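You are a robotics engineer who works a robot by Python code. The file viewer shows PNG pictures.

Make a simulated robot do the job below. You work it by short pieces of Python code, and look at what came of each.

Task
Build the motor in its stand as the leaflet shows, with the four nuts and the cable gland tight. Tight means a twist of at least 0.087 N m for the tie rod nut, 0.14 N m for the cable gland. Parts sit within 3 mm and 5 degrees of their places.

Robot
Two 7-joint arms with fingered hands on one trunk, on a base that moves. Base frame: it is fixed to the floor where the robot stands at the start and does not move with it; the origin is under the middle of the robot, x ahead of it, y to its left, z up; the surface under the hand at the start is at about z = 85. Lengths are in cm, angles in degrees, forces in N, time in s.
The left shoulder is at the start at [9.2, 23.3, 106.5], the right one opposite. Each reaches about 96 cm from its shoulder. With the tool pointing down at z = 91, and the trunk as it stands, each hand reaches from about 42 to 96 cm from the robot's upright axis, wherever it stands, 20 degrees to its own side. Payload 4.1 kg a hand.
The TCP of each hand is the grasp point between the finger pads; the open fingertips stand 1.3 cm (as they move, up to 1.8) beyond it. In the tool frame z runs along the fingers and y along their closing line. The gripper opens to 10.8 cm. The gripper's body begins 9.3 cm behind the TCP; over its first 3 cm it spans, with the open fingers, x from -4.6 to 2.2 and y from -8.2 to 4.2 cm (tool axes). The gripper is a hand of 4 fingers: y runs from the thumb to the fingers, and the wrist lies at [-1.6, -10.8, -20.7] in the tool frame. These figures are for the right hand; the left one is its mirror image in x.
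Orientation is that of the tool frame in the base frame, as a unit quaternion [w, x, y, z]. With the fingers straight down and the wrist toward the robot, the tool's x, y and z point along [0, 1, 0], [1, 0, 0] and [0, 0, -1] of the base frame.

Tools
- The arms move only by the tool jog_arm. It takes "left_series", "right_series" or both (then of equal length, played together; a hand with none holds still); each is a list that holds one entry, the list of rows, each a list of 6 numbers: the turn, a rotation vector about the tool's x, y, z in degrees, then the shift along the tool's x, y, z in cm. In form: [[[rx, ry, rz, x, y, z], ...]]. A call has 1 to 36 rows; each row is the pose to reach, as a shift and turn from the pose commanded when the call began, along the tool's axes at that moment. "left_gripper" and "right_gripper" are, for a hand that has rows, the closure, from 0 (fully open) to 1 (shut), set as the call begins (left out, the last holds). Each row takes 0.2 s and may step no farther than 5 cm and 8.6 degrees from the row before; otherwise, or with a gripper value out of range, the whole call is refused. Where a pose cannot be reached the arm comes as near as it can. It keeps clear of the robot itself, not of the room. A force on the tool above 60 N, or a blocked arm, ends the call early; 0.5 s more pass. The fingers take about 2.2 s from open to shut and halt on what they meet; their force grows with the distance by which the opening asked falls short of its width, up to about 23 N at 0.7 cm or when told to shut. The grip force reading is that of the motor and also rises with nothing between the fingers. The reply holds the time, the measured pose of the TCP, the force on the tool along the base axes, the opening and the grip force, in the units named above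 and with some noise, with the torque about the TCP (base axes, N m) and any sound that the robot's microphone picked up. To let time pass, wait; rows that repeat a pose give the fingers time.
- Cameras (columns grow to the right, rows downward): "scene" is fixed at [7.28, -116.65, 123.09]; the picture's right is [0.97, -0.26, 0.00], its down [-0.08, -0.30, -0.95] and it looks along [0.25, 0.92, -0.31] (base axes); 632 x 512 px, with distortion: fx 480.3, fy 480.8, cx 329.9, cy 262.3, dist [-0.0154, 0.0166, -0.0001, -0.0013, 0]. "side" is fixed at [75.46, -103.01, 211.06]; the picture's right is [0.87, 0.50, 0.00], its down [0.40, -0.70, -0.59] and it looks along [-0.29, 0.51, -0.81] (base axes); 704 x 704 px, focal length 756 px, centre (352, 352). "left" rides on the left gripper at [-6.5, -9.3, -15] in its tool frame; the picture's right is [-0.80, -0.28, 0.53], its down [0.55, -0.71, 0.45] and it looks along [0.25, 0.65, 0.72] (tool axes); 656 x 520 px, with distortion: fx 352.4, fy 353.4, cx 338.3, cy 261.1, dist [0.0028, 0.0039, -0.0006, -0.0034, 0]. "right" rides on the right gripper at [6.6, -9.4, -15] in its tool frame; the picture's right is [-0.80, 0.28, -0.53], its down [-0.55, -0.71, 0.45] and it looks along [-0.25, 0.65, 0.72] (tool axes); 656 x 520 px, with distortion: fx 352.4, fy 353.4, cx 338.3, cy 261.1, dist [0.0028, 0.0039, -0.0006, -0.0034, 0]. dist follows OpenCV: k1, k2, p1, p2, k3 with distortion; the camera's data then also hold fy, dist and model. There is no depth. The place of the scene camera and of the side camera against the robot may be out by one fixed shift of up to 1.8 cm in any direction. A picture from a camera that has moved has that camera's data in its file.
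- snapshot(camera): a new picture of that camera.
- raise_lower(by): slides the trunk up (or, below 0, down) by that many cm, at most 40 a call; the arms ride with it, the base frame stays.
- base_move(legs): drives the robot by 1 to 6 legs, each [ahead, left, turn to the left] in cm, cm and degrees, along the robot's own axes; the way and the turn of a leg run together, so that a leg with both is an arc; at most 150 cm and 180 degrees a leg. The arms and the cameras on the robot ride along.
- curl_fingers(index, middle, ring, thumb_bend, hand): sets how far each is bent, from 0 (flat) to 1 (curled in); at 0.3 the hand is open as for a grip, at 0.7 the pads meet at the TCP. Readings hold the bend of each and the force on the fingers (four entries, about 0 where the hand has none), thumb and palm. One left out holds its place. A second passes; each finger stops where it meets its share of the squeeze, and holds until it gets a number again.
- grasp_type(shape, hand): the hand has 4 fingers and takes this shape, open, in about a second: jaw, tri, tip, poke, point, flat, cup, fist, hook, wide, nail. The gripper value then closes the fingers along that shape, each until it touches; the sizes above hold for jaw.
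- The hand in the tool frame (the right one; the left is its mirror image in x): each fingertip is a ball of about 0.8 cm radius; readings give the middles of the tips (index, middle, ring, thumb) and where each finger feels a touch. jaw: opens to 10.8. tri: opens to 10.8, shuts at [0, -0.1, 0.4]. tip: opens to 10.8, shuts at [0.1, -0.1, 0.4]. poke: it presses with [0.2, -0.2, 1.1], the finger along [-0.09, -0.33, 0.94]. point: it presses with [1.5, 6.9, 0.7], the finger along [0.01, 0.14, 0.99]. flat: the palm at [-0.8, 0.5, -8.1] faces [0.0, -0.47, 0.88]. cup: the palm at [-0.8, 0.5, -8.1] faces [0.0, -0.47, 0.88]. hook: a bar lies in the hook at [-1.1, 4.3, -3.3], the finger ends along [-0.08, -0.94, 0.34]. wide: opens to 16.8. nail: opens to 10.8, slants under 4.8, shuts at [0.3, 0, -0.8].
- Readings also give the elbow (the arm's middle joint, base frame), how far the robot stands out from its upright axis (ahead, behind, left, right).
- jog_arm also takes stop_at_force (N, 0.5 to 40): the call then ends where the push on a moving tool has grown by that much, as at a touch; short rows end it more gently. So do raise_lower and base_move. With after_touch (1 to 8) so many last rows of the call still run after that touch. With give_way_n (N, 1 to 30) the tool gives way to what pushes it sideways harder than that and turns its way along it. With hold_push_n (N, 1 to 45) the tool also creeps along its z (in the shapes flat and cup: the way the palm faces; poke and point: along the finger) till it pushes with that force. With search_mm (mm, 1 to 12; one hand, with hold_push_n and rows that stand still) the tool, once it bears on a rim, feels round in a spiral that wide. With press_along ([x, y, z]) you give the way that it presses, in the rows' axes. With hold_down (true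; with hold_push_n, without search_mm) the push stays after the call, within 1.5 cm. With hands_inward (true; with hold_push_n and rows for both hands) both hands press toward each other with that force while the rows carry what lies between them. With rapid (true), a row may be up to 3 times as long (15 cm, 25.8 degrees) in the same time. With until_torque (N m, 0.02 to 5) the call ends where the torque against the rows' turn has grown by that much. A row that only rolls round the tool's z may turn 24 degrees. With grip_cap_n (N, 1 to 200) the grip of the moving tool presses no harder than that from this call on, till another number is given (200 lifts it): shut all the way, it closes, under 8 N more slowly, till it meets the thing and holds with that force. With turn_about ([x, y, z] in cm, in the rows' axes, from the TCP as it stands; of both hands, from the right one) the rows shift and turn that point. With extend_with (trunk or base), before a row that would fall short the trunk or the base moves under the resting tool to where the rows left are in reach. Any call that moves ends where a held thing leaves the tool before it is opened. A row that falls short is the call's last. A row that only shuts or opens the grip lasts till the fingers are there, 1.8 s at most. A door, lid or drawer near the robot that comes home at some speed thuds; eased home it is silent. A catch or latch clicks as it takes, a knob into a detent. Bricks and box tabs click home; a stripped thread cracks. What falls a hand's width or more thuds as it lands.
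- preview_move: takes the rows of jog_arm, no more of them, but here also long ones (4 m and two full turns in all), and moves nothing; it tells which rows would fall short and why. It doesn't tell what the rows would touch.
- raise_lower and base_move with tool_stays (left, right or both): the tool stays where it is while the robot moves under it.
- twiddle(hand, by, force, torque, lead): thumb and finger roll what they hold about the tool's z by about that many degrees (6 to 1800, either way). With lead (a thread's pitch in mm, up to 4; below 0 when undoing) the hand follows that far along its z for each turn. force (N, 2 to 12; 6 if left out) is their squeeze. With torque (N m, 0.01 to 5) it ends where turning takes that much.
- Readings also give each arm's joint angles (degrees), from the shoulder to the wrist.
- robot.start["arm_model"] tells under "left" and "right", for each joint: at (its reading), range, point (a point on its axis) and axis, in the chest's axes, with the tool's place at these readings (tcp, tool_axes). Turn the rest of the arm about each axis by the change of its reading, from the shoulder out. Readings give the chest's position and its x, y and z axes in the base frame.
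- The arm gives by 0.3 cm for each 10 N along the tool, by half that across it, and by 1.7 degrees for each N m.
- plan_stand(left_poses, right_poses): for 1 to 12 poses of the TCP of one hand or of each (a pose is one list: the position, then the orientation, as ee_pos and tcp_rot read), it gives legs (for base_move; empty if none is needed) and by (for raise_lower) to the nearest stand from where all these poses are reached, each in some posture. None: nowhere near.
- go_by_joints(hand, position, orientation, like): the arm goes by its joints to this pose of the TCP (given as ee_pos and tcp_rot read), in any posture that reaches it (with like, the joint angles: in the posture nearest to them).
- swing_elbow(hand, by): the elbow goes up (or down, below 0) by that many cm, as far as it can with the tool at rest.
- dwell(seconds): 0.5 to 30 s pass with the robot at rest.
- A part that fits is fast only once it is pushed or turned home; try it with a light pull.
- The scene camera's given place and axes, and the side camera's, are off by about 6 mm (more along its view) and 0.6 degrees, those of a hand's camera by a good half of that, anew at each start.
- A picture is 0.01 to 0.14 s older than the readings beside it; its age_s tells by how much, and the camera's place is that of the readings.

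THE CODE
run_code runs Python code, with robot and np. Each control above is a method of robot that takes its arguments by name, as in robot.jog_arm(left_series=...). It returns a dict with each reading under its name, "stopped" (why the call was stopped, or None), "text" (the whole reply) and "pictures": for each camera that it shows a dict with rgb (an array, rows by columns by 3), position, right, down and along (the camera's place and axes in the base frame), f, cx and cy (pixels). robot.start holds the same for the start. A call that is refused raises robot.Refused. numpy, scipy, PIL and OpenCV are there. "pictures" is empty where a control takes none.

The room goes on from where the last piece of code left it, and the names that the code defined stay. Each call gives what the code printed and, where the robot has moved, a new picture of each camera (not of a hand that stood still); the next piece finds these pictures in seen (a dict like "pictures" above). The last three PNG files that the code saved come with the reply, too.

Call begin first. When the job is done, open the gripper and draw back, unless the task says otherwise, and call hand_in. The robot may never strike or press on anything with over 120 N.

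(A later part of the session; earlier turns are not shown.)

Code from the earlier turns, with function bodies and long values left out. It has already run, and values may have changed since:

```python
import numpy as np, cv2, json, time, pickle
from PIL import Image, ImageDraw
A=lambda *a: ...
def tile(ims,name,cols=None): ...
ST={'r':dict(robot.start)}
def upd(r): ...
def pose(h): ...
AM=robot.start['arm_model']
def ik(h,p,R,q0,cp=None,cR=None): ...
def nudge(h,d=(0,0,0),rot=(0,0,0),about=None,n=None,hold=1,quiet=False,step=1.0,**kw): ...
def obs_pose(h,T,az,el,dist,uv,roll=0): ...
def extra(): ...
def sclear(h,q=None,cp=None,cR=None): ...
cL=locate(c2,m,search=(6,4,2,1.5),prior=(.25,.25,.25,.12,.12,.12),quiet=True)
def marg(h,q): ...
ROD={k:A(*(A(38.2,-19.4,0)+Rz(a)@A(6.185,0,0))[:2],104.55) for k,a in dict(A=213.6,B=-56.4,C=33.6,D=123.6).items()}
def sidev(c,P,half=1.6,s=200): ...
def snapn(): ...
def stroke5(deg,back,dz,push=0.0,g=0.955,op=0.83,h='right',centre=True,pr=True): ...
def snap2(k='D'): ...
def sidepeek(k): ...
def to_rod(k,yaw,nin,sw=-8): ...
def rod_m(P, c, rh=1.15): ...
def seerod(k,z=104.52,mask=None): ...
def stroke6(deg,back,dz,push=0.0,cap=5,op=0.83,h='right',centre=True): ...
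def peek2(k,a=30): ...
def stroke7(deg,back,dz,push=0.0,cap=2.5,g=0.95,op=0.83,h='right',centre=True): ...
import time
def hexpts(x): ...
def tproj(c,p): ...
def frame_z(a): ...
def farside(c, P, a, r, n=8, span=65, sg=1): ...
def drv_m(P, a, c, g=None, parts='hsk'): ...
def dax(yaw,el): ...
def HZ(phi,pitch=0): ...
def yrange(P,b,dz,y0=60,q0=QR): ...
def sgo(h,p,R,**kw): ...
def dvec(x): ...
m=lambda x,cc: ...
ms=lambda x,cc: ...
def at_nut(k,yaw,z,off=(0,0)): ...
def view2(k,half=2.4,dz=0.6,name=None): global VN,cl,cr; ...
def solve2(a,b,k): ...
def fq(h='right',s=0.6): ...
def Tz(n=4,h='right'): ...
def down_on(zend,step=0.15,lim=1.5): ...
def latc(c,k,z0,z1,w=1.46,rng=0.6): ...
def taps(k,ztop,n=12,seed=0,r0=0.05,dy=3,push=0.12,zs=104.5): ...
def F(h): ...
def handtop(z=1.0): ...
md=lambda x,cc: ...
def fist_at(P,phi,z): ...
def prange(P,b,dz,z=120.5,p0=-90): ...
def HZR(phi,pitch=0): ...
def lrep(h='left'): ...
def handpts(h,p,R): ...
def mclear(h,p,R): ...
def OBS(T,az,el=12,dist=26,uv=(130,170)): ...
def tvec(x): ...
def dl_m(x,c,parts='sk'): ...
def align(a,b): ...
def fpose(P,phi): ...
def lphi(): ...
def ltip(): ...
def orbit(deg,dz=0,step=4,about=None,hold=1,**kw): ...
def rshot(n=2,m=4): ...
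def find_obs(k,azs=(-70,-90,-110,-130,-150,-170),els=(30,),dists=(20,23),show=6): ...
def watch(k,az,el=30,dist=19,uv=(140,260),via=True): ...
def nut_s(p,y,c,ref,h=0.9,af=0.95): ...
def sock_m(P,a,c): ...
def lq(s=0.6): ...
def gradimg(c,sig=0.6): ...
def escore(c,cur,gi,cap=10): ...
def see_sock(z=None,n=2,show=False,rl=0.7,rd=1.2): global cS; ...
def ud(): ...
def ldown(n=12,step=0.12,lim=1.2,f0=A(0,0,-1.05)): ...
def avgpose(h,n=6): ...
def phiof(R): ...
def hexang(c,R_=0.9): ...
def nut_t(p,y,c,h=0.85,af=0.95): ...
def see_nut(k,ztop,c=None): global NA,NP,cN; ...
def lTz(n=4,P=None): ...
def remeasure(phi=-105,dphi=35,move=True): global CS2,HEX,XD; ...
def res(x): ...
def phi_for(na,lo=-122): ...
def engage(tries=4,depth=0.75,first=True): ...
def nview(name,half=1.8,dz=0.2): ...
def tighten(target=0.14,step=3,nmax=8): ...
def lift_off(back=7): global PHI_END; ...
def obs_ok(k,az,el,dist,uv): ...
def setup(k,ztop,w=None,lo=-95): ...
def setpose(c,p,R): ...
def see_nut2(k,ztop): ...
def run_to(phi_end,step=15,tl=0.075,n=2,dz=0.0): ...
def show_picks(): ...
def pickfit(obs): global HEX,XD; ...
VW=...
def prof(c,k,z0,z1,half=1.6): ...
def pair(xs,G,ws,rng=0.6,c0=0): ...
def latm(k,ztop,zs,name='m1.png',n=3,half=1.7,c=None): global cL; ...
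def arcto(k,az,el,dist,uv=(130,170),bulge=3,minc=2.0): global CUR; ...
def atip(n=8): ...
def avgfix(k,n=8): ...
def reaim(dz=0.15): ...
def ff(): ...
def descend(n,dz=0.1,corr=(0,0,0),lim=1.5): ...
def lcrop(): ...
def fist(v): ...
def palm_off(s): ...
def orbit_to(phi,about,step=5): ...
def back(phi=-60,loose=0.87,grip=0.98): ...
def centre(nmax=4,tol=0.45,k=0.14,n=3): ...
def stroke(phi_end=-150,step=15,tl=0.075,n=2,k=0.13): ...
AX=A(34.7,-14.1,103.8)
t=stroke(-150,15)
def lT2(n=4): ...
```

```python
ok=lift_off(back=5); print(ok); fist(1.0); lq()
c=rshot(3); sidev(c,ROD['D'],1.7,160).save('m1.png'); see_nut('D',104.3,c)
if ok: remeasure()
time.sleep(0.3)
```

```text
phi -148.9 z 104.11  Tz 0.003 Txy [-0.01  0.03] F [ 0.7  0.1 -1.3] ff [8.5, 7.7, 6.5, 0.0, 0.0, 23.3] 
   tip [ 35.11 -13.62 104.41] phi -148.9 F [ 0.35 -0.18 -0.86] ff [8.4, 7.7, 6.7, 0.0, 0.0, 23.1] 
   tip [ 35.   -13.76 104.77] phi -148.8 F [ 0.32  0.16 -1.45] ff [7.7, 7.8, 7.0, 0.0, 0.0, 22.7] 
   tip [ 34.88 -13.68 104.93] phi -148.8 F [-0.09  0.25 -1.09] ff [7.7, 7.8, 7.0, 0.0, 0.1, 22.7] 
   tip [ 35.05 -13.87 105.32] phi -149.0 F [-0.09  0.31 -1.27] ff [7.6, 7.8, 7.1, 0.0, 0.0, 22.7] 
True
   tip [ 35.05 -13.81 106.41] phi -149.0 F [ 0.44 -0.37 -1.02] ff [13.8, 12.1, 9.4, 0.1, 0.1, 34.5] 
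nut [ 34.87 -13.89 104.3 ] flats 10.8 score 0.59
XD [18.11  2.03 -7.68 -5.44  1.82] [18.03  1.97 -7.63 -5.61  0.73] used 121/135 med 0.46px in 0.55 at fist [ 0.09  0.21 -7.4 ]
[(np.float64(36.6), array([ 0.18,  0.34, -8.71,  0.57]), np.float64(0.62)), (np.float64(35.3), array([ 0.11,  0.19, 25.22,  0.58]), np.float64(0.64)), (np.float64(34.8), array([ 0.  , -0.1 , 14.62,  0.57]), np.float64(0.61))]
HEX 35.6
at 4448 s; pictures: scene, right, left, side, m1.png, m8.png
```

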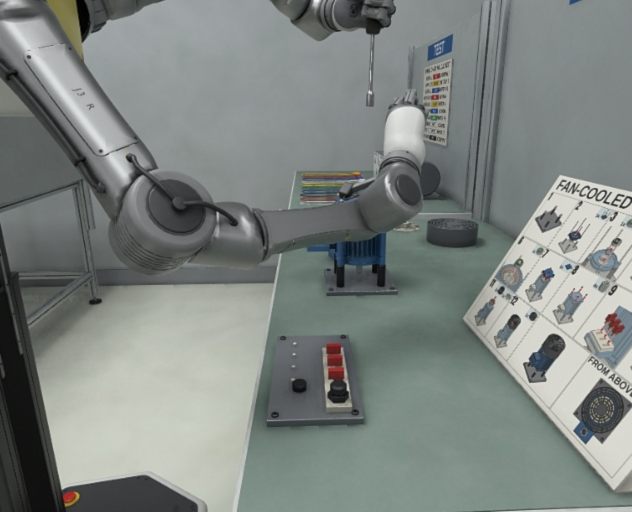

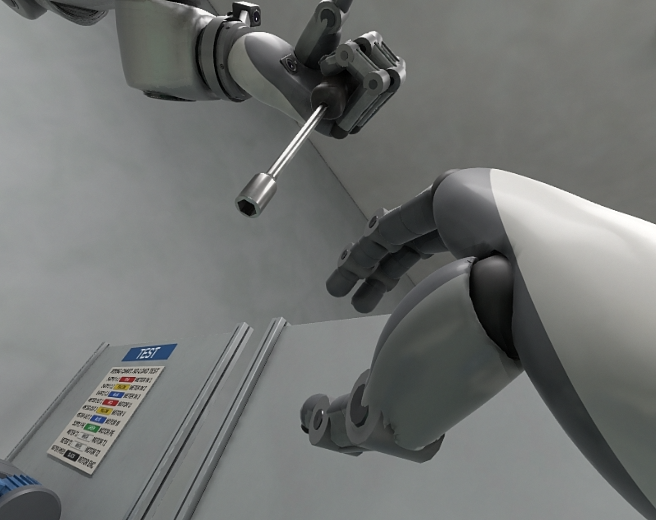

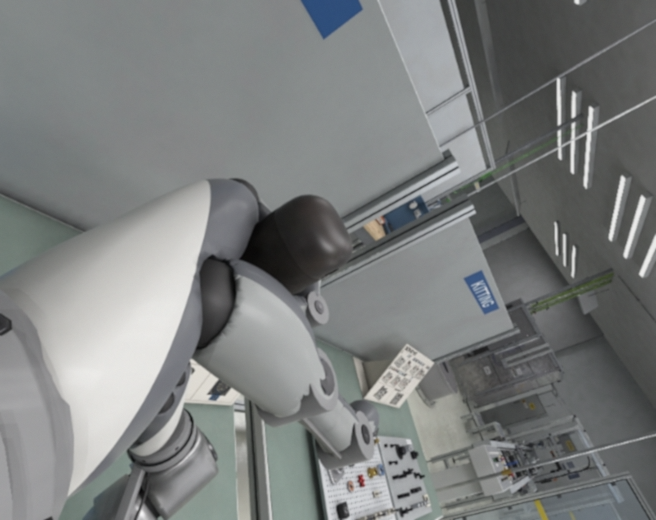

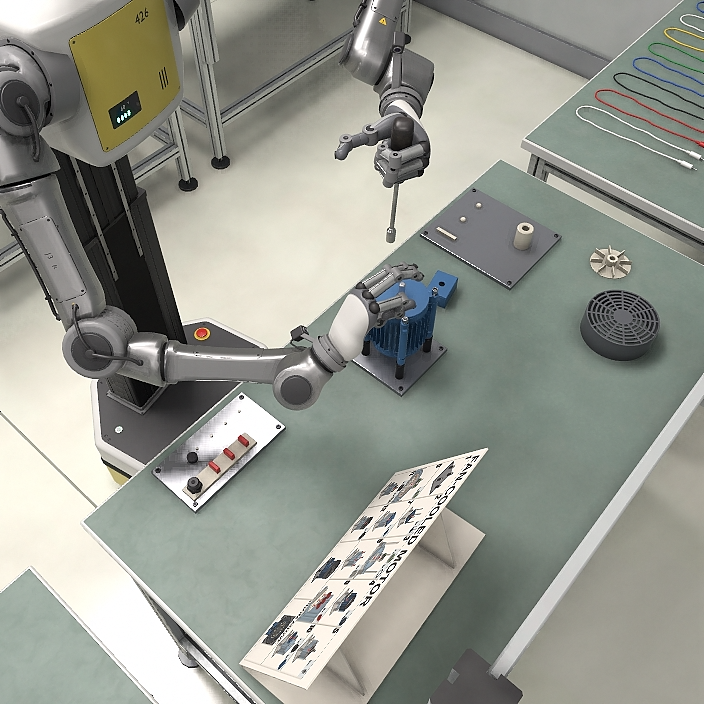

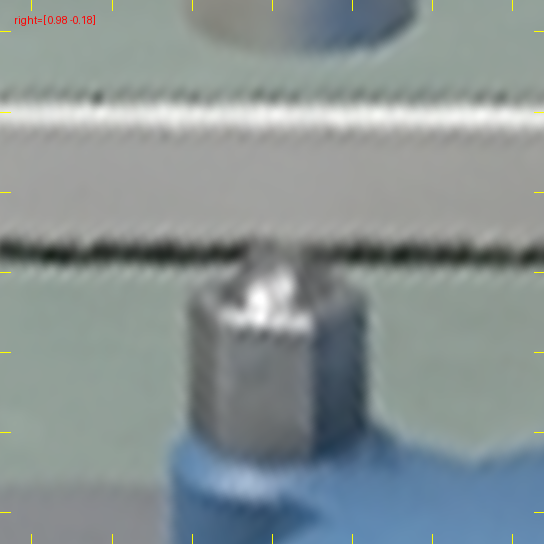

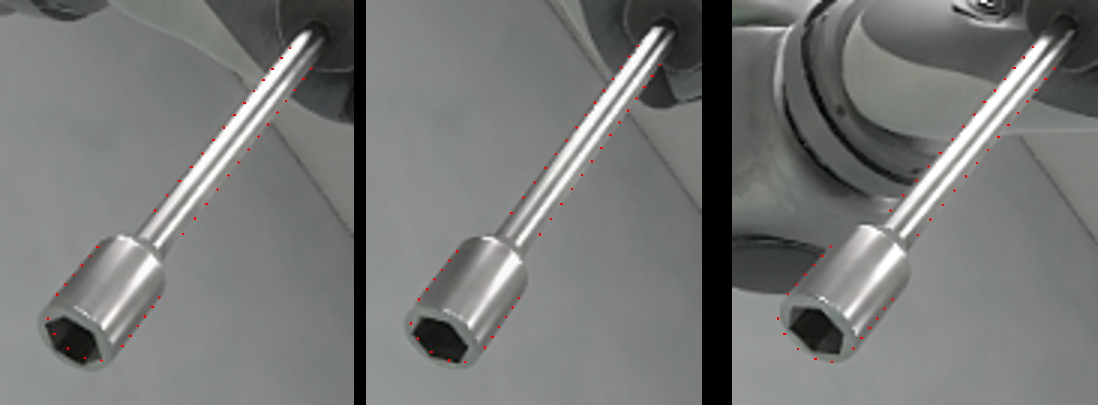

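```python
nudge('right',(0,-6,0),step=2,quiet=True)
watch('A',*VW['A'][0]); CUR=['A',*VW['A'][0]]
im=see_nut2('A',104.72); tile([im,sidev(cN,ROD['A'],1.7,160)],'m2.png'); time.sleep(0.3)
```

```text
obs [ 41.5 -34.6 104.7] (4.0, 101.9, 115.5)
  q [40.4, 52.1, -65.9, 87.6, -12.7, 12.5, 72.2] {'rotor': 70.5, 'rods': 22.2, 'leaf': 24.1, 'lid': 46.4, 'bench': 20.0}
nut [ 33.07 -23.01 104.72] flats 23.2 score 0.54
at 4457 s; pictures: scene, right, side, m2.png
```

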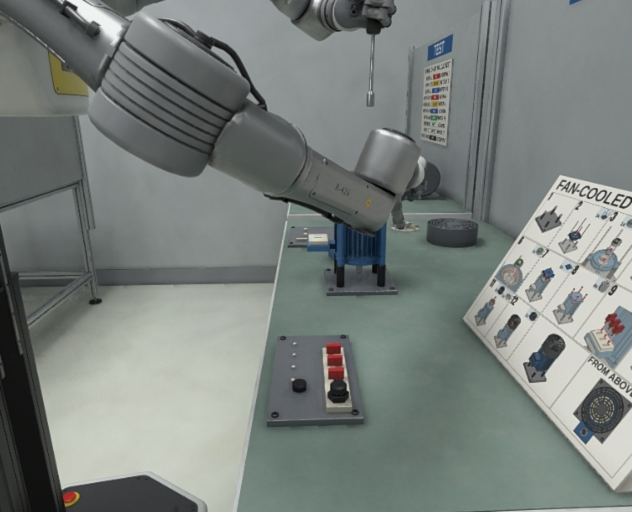

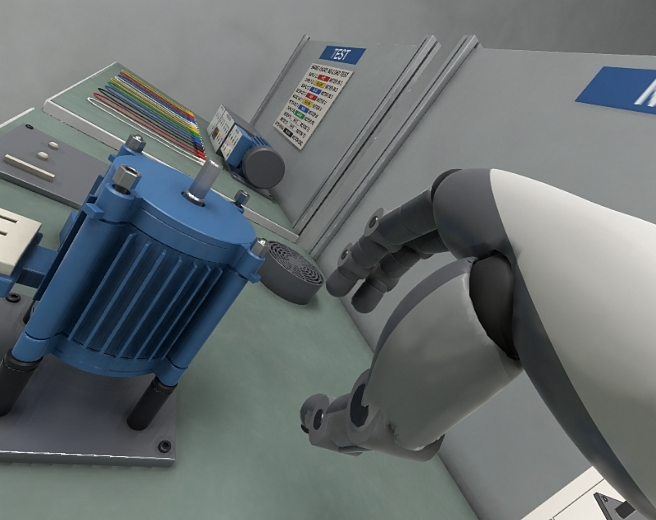

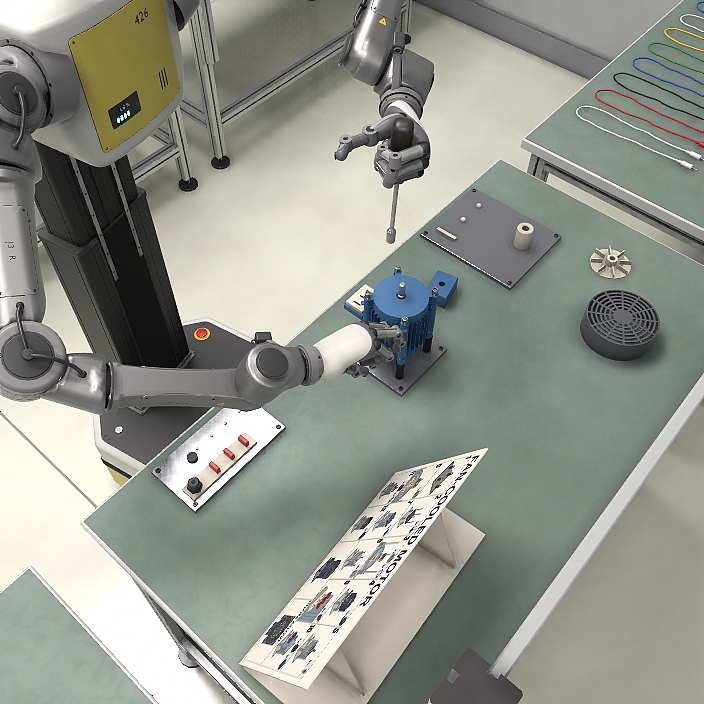

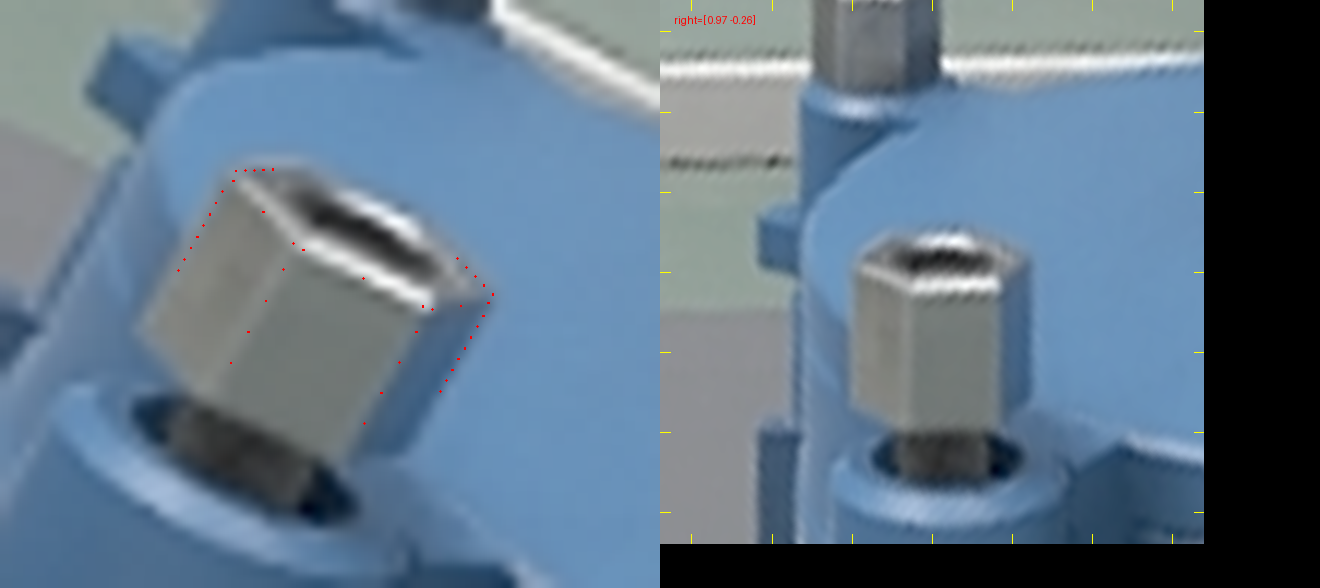

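```python
def above(k,na,ztop,lo=-95):
    ph=phi_for(na,lo); print('phi',ph)
    sgo('left',*fpose((*ROD[k][:2],112),ph),step=2,astep=4,quiet=True)
    sgo('left',*fpose((*ROD[k][:2],ztop+1.4),ph),step=1,quiet=True); reaim()
    print(ST['r']['left_joint angles'],ST['r']['left_elbow'],ST['r']['left_finger forces'])
    return latm(k,ztop,ztop+1.6,half=2.2)
e,u,_=above('A',24,104.72)
```

```text
phi -71.5662796312433
left hand would fall short: row 2 (row 2: joint 5 at its end (1 is at the shoulder); short by 1.6 cm and 5.0 degrees; another posture of the arm reaches the last pose; with extend_with the robot looks for a place from which the rows are in reach)
left fingertips at the last pose, as now bent (base f
Traceback (most recent call last):
  File "code589", line 7, in <module>
    e,u,_=above('A',24,104.72)
          ~~~~~^^^^^^^^^^^^^^^
  File "code589", line 3, in above
    sgo('left',*fpose((*ROD[k][:2],112),ph),step=2,astep=4,quiet=True)
    ~~~^^^^^^^^^^^^^^^^^^^^^^^^^^^^^^^^^^^^^^^^^^^^^^^^^^^^^^^^^^^^^^^
  File "code493", line 3, in sgo
    if 'every row is in reach' not in t: print(t[:300]); raise Short('preview')
                                                         ^^^^^^^^^^^^^^^^^^^^^^
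Short: preview
at 4457 s; pictures: scene, side
```

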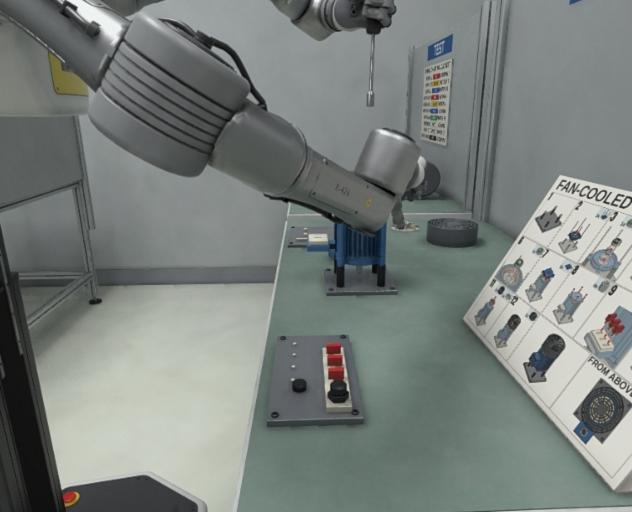

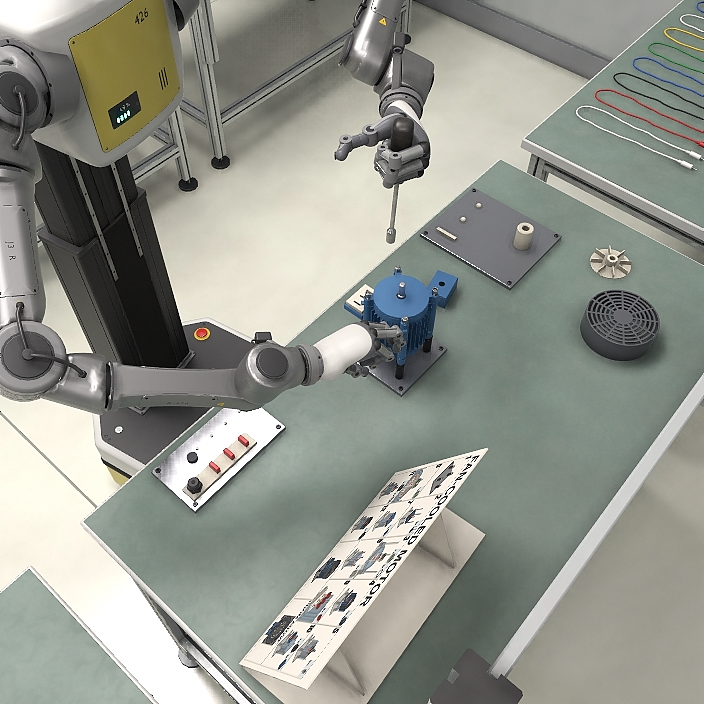

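```python
print(AM['left']['range'])
def lchk(k,q0,phis=(-45,-60,-75,-100,-125,-150,-160),z=104):
    q=A(q0)
    for ph in phis:
        q,e=ik('left',*fpose((*ROD[k][:2],z),ph),q); print('  ',ph,q.round(),round(e,1),'marg',round(marg('left',q)))
lchk('A',ST['r']['left_joint angles'])
print(); lchk('A',[94.6, 48.0, -117.7, 123.4, 145.8, 62.2, 51.4])
print(); lchk('A',[70, 60.0, -80, 110, 100, 20, 60])
```

```text
[[-66.0, 170.0], [-23.0, 147.0], [-147.0, 147.0], [2.0, 144.0], [-164.0, 164.0], [-115.0, 115.0], [-172.0, 172.0]]
   -45 [ 60.  31. -71. 119. 160.  88.  -1.] 0 marg 4
   -60 [ 57.  37. -68. 121. 161.  68.  -2.] 0.3 marg 3
   -75 [ 65.  44. -77. 121. 161.  52.   9.] 0 marg 3
   -100 [ 63.  49. -74. 116. 150.  17.  19.] 0 marg 14
   -125 [ 51.  44. -54. 104. 140. -27.  23.] 0 marg 24
   -150 [ 54.  35. -48.  85. 145. -64.  15.] 0 marg 19
   -160 [ 57.  32. -47.  77. 147. -78.  13.] 0 marg 17

   -45 [ 62.  31. -72. 118. 160.  89.   1.] 0 marg 4
   -60 [ 57.  37. -68. 121. 161.  68.  -2.] 0.3 marg 3
   -75 [ 65.  44. -77. 121. 161.  52.   9.] 0 marg 3
   -100 [ 63.  49. -74. 116. 150.  17.  19.] 0 marg 14
   -125 [ 51.  44. -54. 104. 140. -27.  23.] 0 marg 24
   -150 [ 54.  35. -48.  85. 145. -64.  15.] 0 marg 19
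   -160 [ 57.  32. -47.  77. 147. -78.  13.] 0 marg 17

   -45 [ 63.  31. -73. 118. 161.  89.   2.] 0 marg 3
   -60 [ 57.  37. -68. 121. 161.  68.  -2.] 0.3 marg 3
   -75 [ 65.  44. -77. 121. 161.  52.   9.] 0 marg 3
   -100 [ 63.  49. -74. 116. 150.  17.  19.] 0 marg 14
   -125 [ 51.  44. -54. 104. 140. -27.  23.] 0 marg 24
   -150 [ 54.  35. -48.  85. 145. -64.  15.] 0 marg 19
   -160 [ 57.  32. -47.  77. 147. -78.  13.] 0 marg 17
at 4457 s; pictures: none, as the robot has not moved
```

```python
r=upd(robot.raise_lower(by=2.0)); r=upd(robot.base_move(legs=[[-1.7,-8.5,0]])); print(r['robot x, y, heading'],r['chest position'],r['stopped'],extra())
p,R=obs_pose('right',ROD['A'],*VW['A'][0]); sgo('right',p,R,step=2,quiet=True); print(ST['r']['right_joint angles'],sclear('right'))
im=see_nut2('A',104.72)
e,u,_=above('A',24,104.72)
```

```text
[-28.26, -30.51, -0.4] [-27.42, -30.77, 141.96] None 
[44.9, 41.9, -69.8, 82.6, -12.8, 6.1, 71.6] {'rotor': 70.2, 'rods': 22.0, 'leaf': 24.2, 'lid': 46.3, 'bench': 20.3}
nut [ 33.16 -22.73 104.72] flats 22.9 score 0.53
phi -71.5662796312433
[93.3, 47.1, -115.1, 124.8, 151.2, 67.5, 45.0] [16.02, 8.11, 149.44] [10.7, 10.2, 9.1, 0.0, 0.1, 25.3]
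  nut -0.055 (w 0.95)  sock 0.415 (w 1.51)  off 0.470 u [ 0.97 -0.26] tip [ 33.18 -23.06 106.02] phi -71.3
at 4471 s; pictures: scene, left, side, m1.png
```

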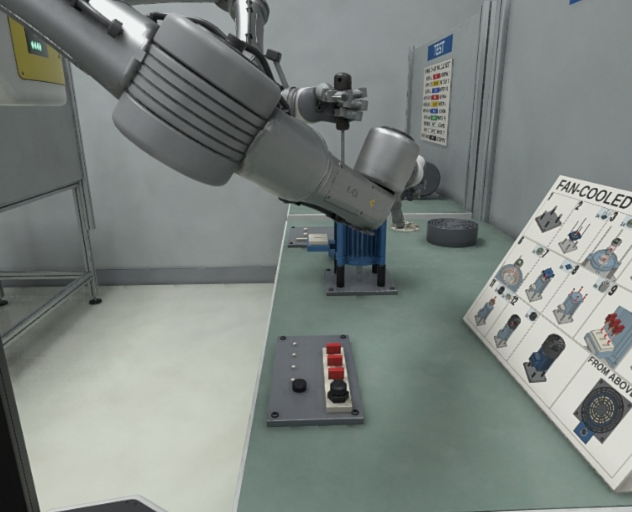

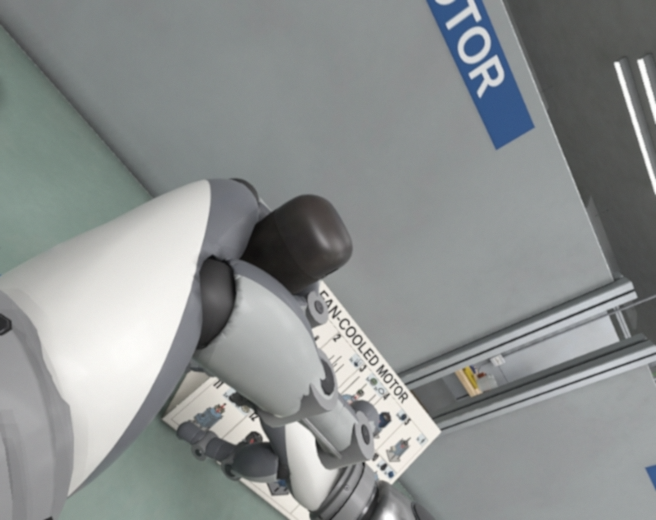

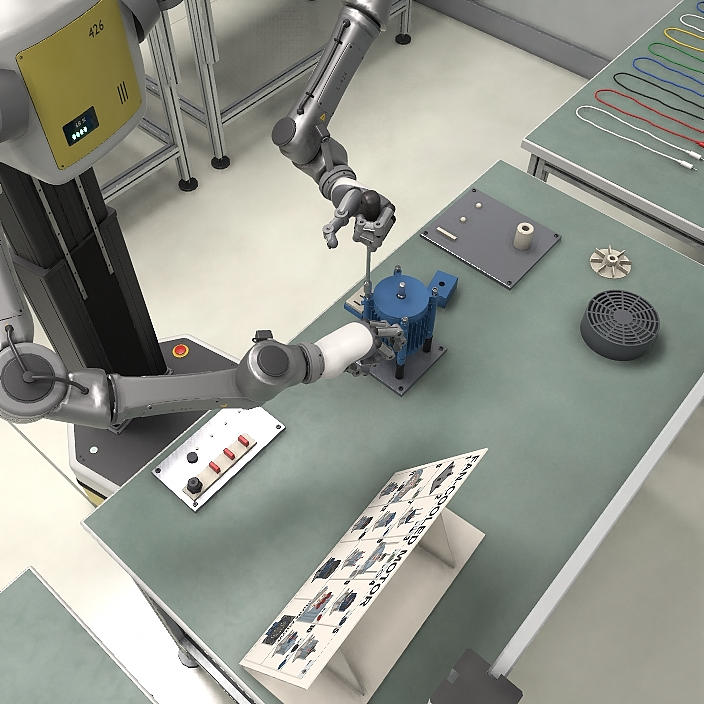

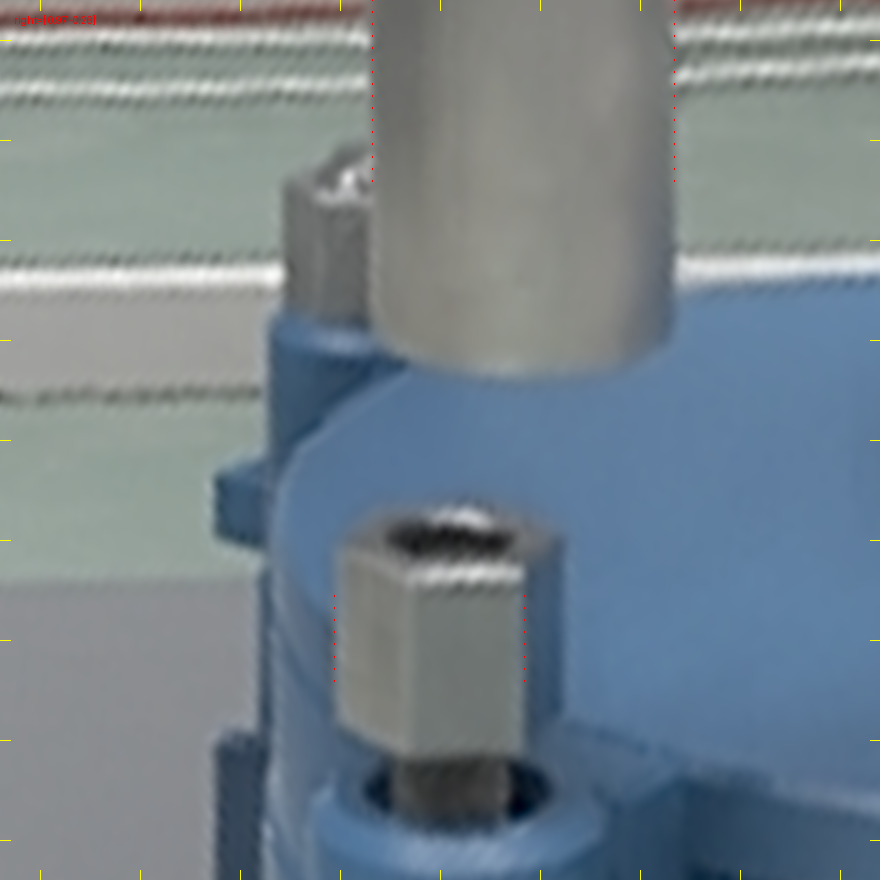

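```python
def latm(k,ztop,zs,name='m1.png',n=3,half=1.7,c=None,na=None):
    global cL
    cL=c=rshot(n) if c is None else c; na=NA if na is None else na
    xs,G,u,d=prof(c,k,ztop-0.7,ztop-0.25); az=np.degrees(np.arctan2(-d[1],-d[0])); w0=2*0.571*np.abs(np.sin(np.radians(na+30+60*np.arange(6)-az))).max()
    cn,wn=pair(xs,G,np.arange(w0-0.03,w0+0.031,0.01),0.4)
    xs,G,u,d=prof(c,k,zs+0.2,zs+1.3); cs,ws=pair(xs,G,np.arange(1.42,1.53,0.01),0.7)
    s=200; zc=ztop+0.5; im=sidev(c,A(ROD[k][0],ROD[k][1],zc),half,s); dr=ImageDraw.Draw(im)
    for cc,w,z0,z1 in ((cn,wn,ztop-0.7,ztop-0.25),(cs,ws,zs+0.2,zs+1.3)):
        for x in (cc-w/2,cc+w/2):
            for z in np.arange(z0,z1,0.06): dr.point([((x+half)*s,(zc+half-z)*s),((x+half)*s,(zc+half-z)*s+1)],fill=(255,0,0))
    if name: im.save(name); time.sleep(0.3)
    print('  nut %.3f (w %.2f/%.2f)  sock %.3f (w %.2f)  off %.3f'%(cn,wn,w0,cs,ws,cs-cn),'u',u[:2].round(2),'tip',ltip().round(2),'phi %.1f'%lphi()); return (cs-cn),u,im
nudge('left',-0.36*u+A(0,0,-0.55),step=0.3,quiet=True,hold=2)
e,u1,im1=latm('A',104.72,105.3,name=None)
if abs(e)>0.025: nudge('left',-e*u1,n=1,quiet=True,hold=2); reaim(); e,u1,im1=latm('A',104.72,105.3,name=None)
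e1=e
arcto('A',-178,18,21,(130,190)); reaim()
e2,u2,im2=latm('A',104.72,105.3,name=None); tile([im1,im2],'m1.png'); time.sleep(0.3)
```

```text
nut 0.050 (w 1.14/1.13)  sock 0.045 (w 1.53)  off -0.005 u [ 0.97 -0.26] tip [ 32.81 -22.86 105.41] phi -71.3
  clear [6.4, 8.1, 8.7, 8.3, 7.6] driver [11.9, 12.0, 11.7, 10.8, 9.9]
  q [20.3, 14.5, -66.9, 104.6, -50.7, -92.0, 82.7] [-6.04, -60.31, 107.01] 
  nut 0.000 (w 1.07/1.07)  sock 0.400 (w 1.52)  off 0.400 u [ 0.03 -1.  ] tip [ 32.73 -22.89 105.47] phi -71.3
at 4481 s; pictures: scene, right, left, side, m1.png
```

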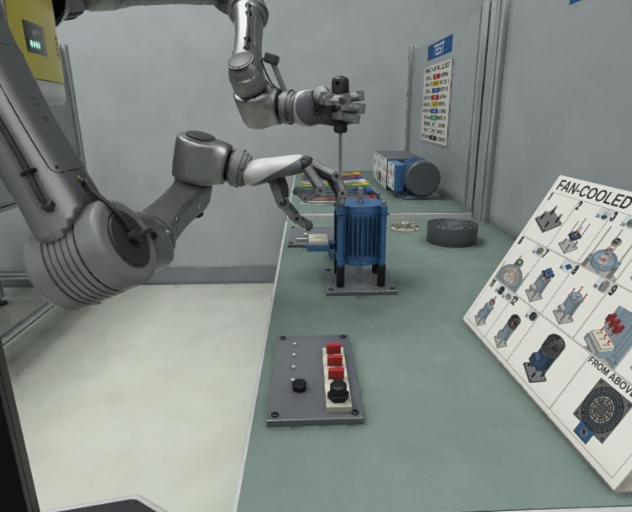

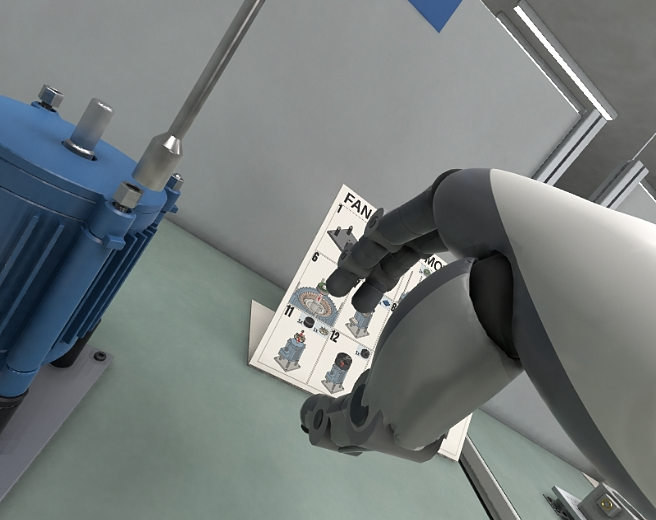

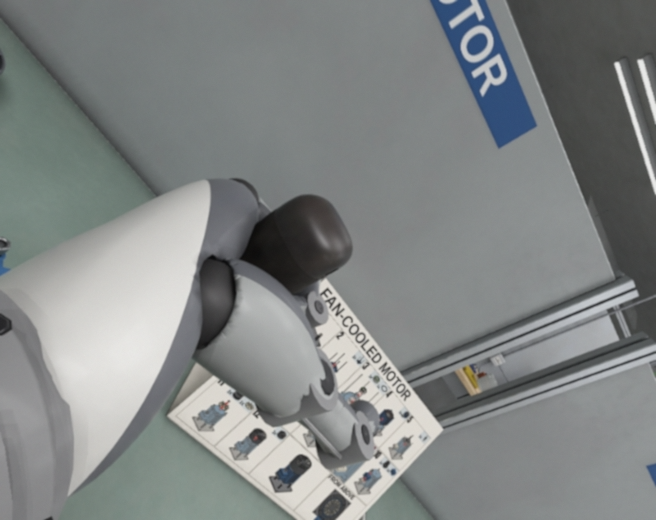

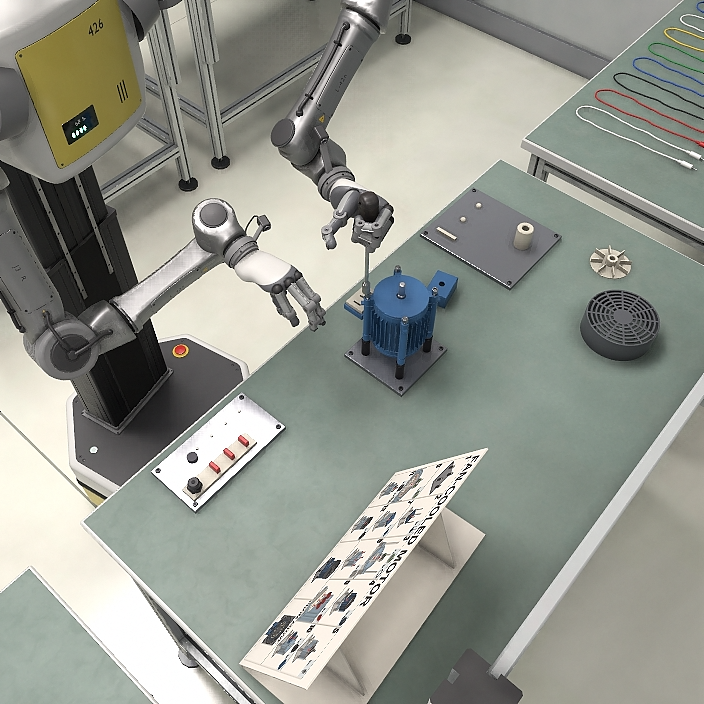

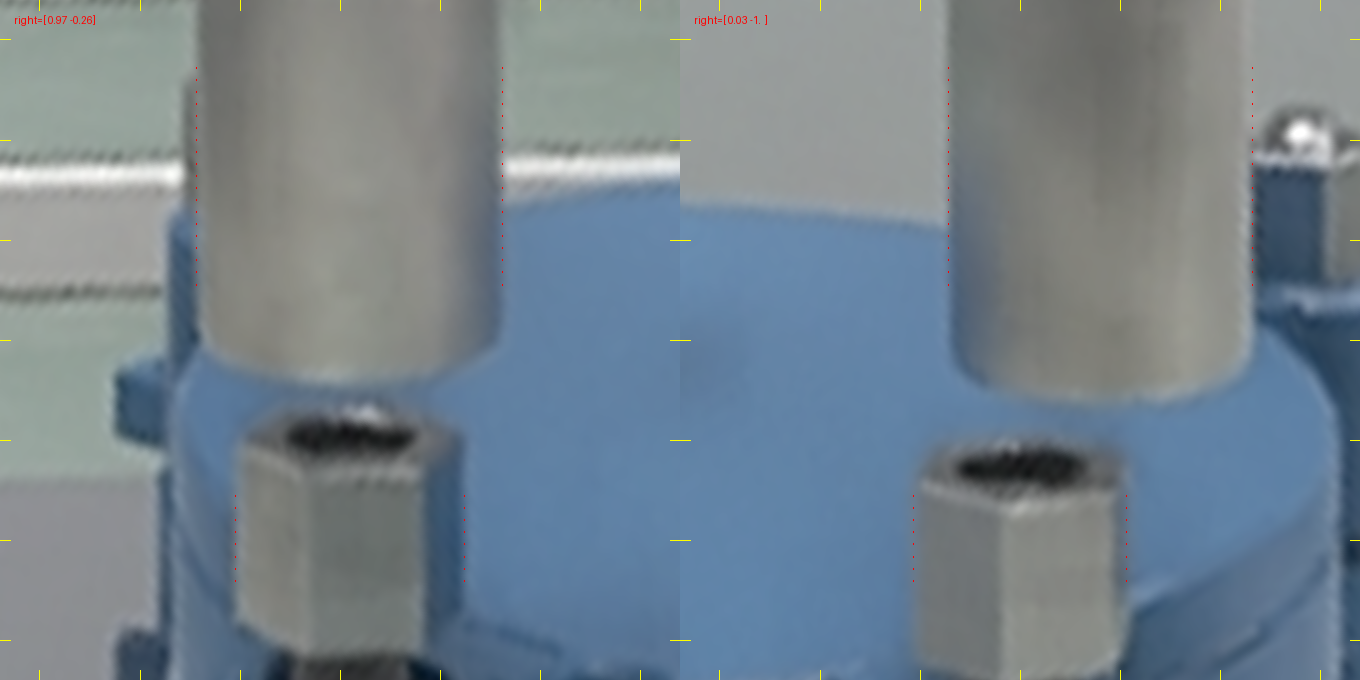

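```python
def solve2(e1,u1,e2,u2):
    d=np.linalg.solve(A([u1[:2],u2[:2]]),-A(e1,e2)); return A(d[0],d[1],0)
nudge('left',solve2(e1,u1,e2,u2)+A(0,0,-0.1),(0,0,-1.3),about=ltip(),n=3,quiet=True,hold=2); reaim()
e2,u2,im2=latm('A',104.72,105.2,name=None)
if abs(e2)>0.025:
    nudge('left',solve2(0,u1,e2,u2),n=1,quiet=True,hold=1); reaim(); e2,u2,im2=latm('A',104.72,105.2,name=None)
arcto('A',-105,18,23); reaim()
e1,u1,im1=latm('A',104.72,105.2,name=None); tile([im1,im2],'m1.png'); time.sleep(0.3)
```

```text
nut 0.005 (w 1.07/1.07)  sock 0.125 (w 1.51)  off 0.120 u [ 0.03 -1.  ] tip [ 32.79 -22.61 105.36] phi -72.8
  nut 0.005 (w 1.07/1.07)  sock 0.005 (w 1.51)  off 0.000 u [ 0.03 -1.  ] tip [ 32.81 -22.42 105.45] phi -72.8
  clear [8.3, 8.7, 8.1, 6.4, 4.0] driver [11.2, 12.1, 12.5, 12.3, 11.7]
  q [44.9, 42.3, -70.1, 83.0, -11.0, 6.5, 70.1] [6.57, -74.65, 123.27] 
  nut 0.030 (w 1.14/1.13)  sock 0.035 (w 1.49)  off 0.005 u [ 0.97 -0.26] tip [ 32.99 -22.32 105.42] phi -72.8
at 4494 s; pictures: scene, right, left, side, m1.png
```

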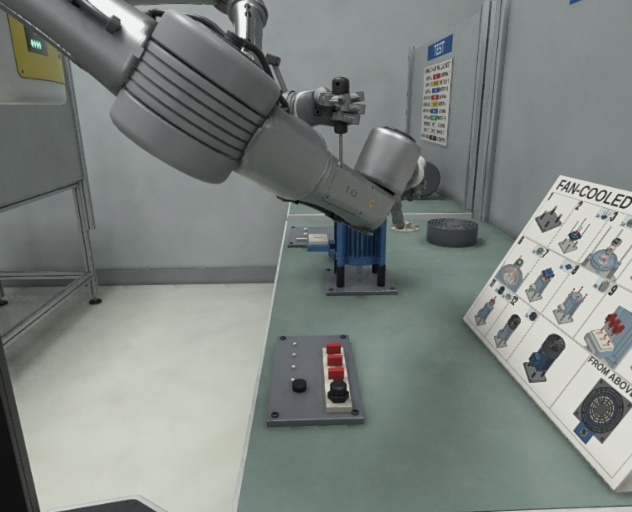

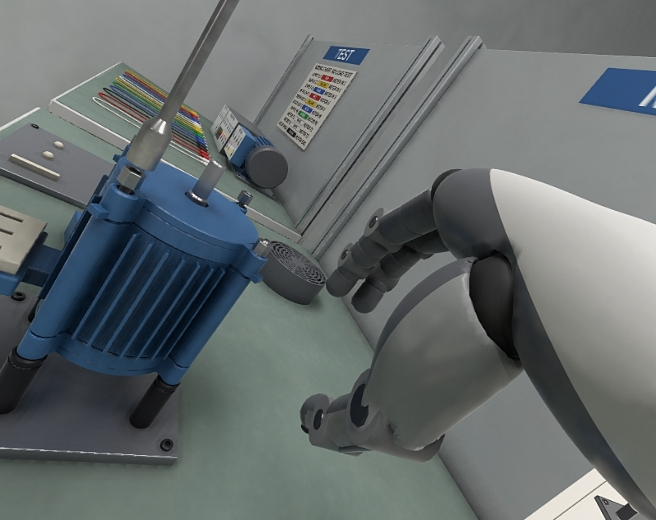

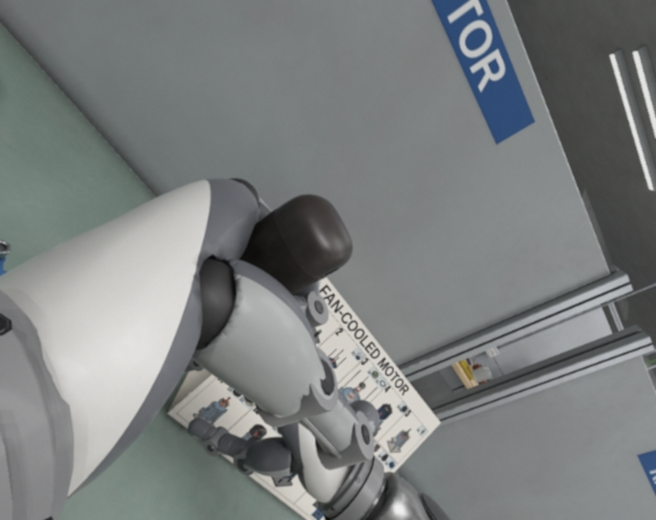

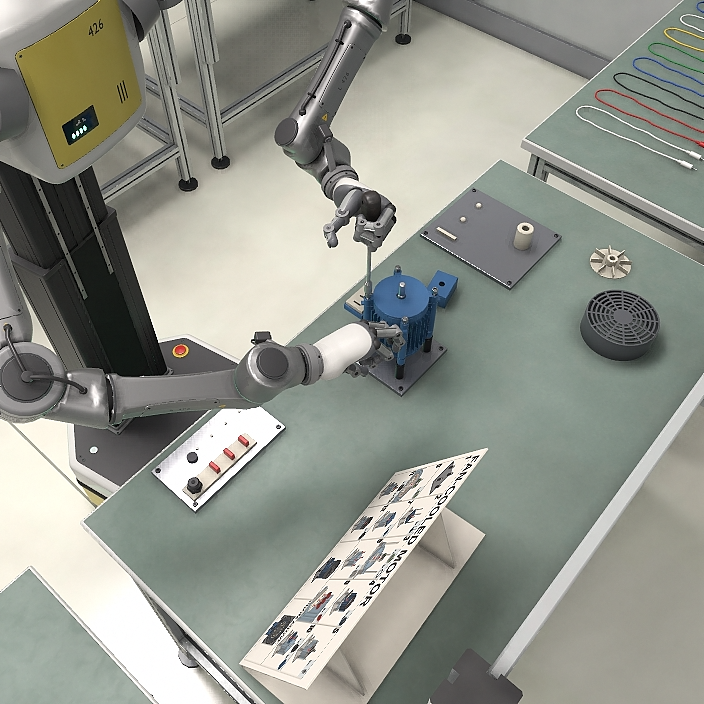

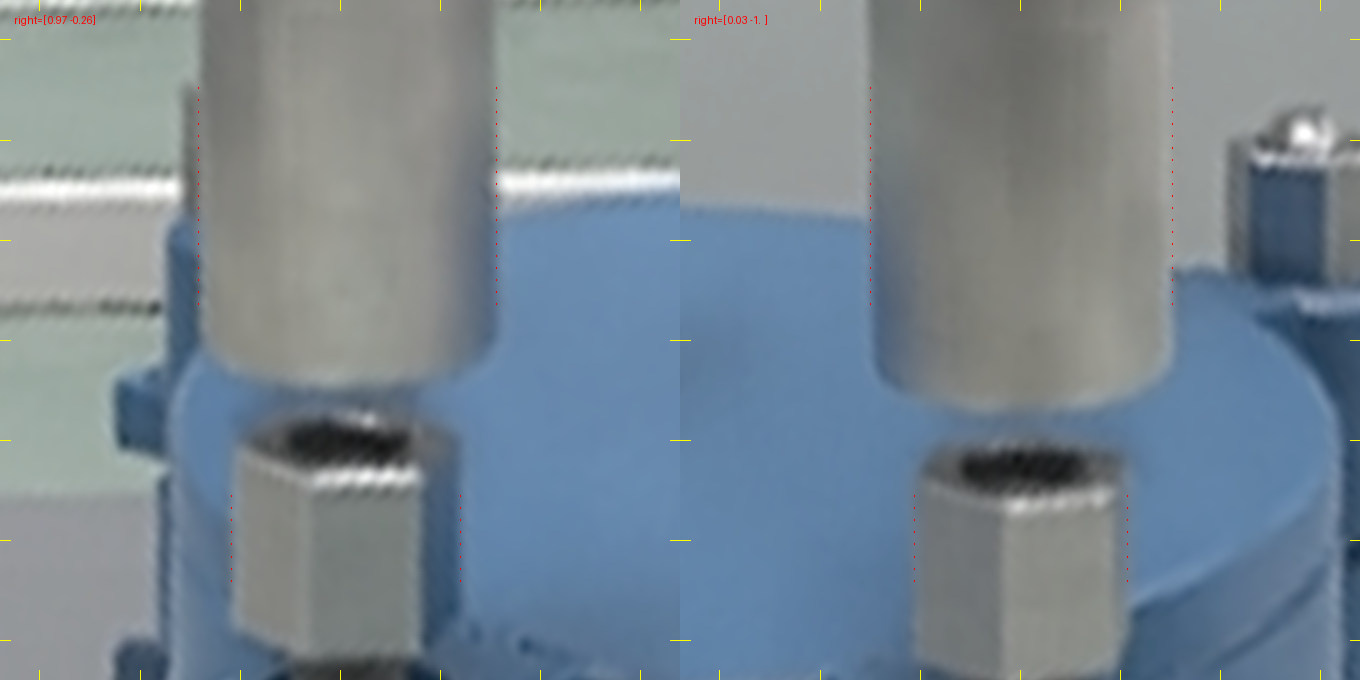

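```python
ok=descend(1,0.3); e1,u1,im1=latm('A',104.72,104.9,name=None)
if ok and abs(e1)<0.05: ok=descend(8,0.1,corr=-e1*u1)
tile([im1,sidev(rshot(3),ROD['A'],1.7,200)],'m1.png'); time.sleep(0.3)
```

```text
tip [ 32.85 -22.41 105.03] phi -72.8 F [-0.23  0.02 -1.18] ff [10.7, 10.2, 9.2, 0.0, 0.0, 25.2] 
  nut 0.030 (w 1.14/1.13)  sock 0.025 (w 1.49)  off -0.005 u [ 0.97 -0.26] tip [ 32.86 -22.41 105.04] phi -72.8
   tip [ 32.78 -22.41 104.96] phi -72.8 F [ 0.15  0.12 -0.97] ff [10.7, 10.3, 9.1, 0.1, 0.0, 25.2] 
   tip [ 32.87 -22.4  104.84] phi -72.8 F [ 0.01 -0.03 -1.02] ff [10.6, 10.2, 9.0, 0.1, 0.0, 25.4] 
   tip [ 32.87 -22.4  104.84] phi -72.8 F [-0.26  0.11 -1.1 ] ff [10.8, 10.2, 9.2, 0.1, 0.0, 25.3] 
   tip [ 32.85 -22.46 104.73] phi -72.8 F [-0.18  0.17 -0.99] ff [10.7, 10.2, 9.3, 0.0, 0.1, 25.2] 
   tip [ 32.89 -22.36 104.5 ] phi -72.8 F [ 0.34 -0.28 -0.94] ff [10.6, 10.2, 9.1, 0.0, 0.1, 25.2] 
   tip [ 32.9  -22.45 104.49] phi -72.8 F [ 0.34 -0.22 -1.23] ff [10.7, 10.2, 9.2, 0.1, 0.0, 25.1] 
   tip [ 32.85 -22.41 104.33] phi -72.8 F [ 0.   -0.05 -1.1 ] ff [10.7, 10.2, 9.3, 0.1, 0.0, 25.4] 
   tip [ 32.86 -22.41 104.33] phi -72.8 F [-0.2  -0.26 -1.38] ff [10.6, 10.2, 9.3, 0.0, 0.0, 25.3]
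at 4507 s; pictures: scene, left, side, m1.png
```

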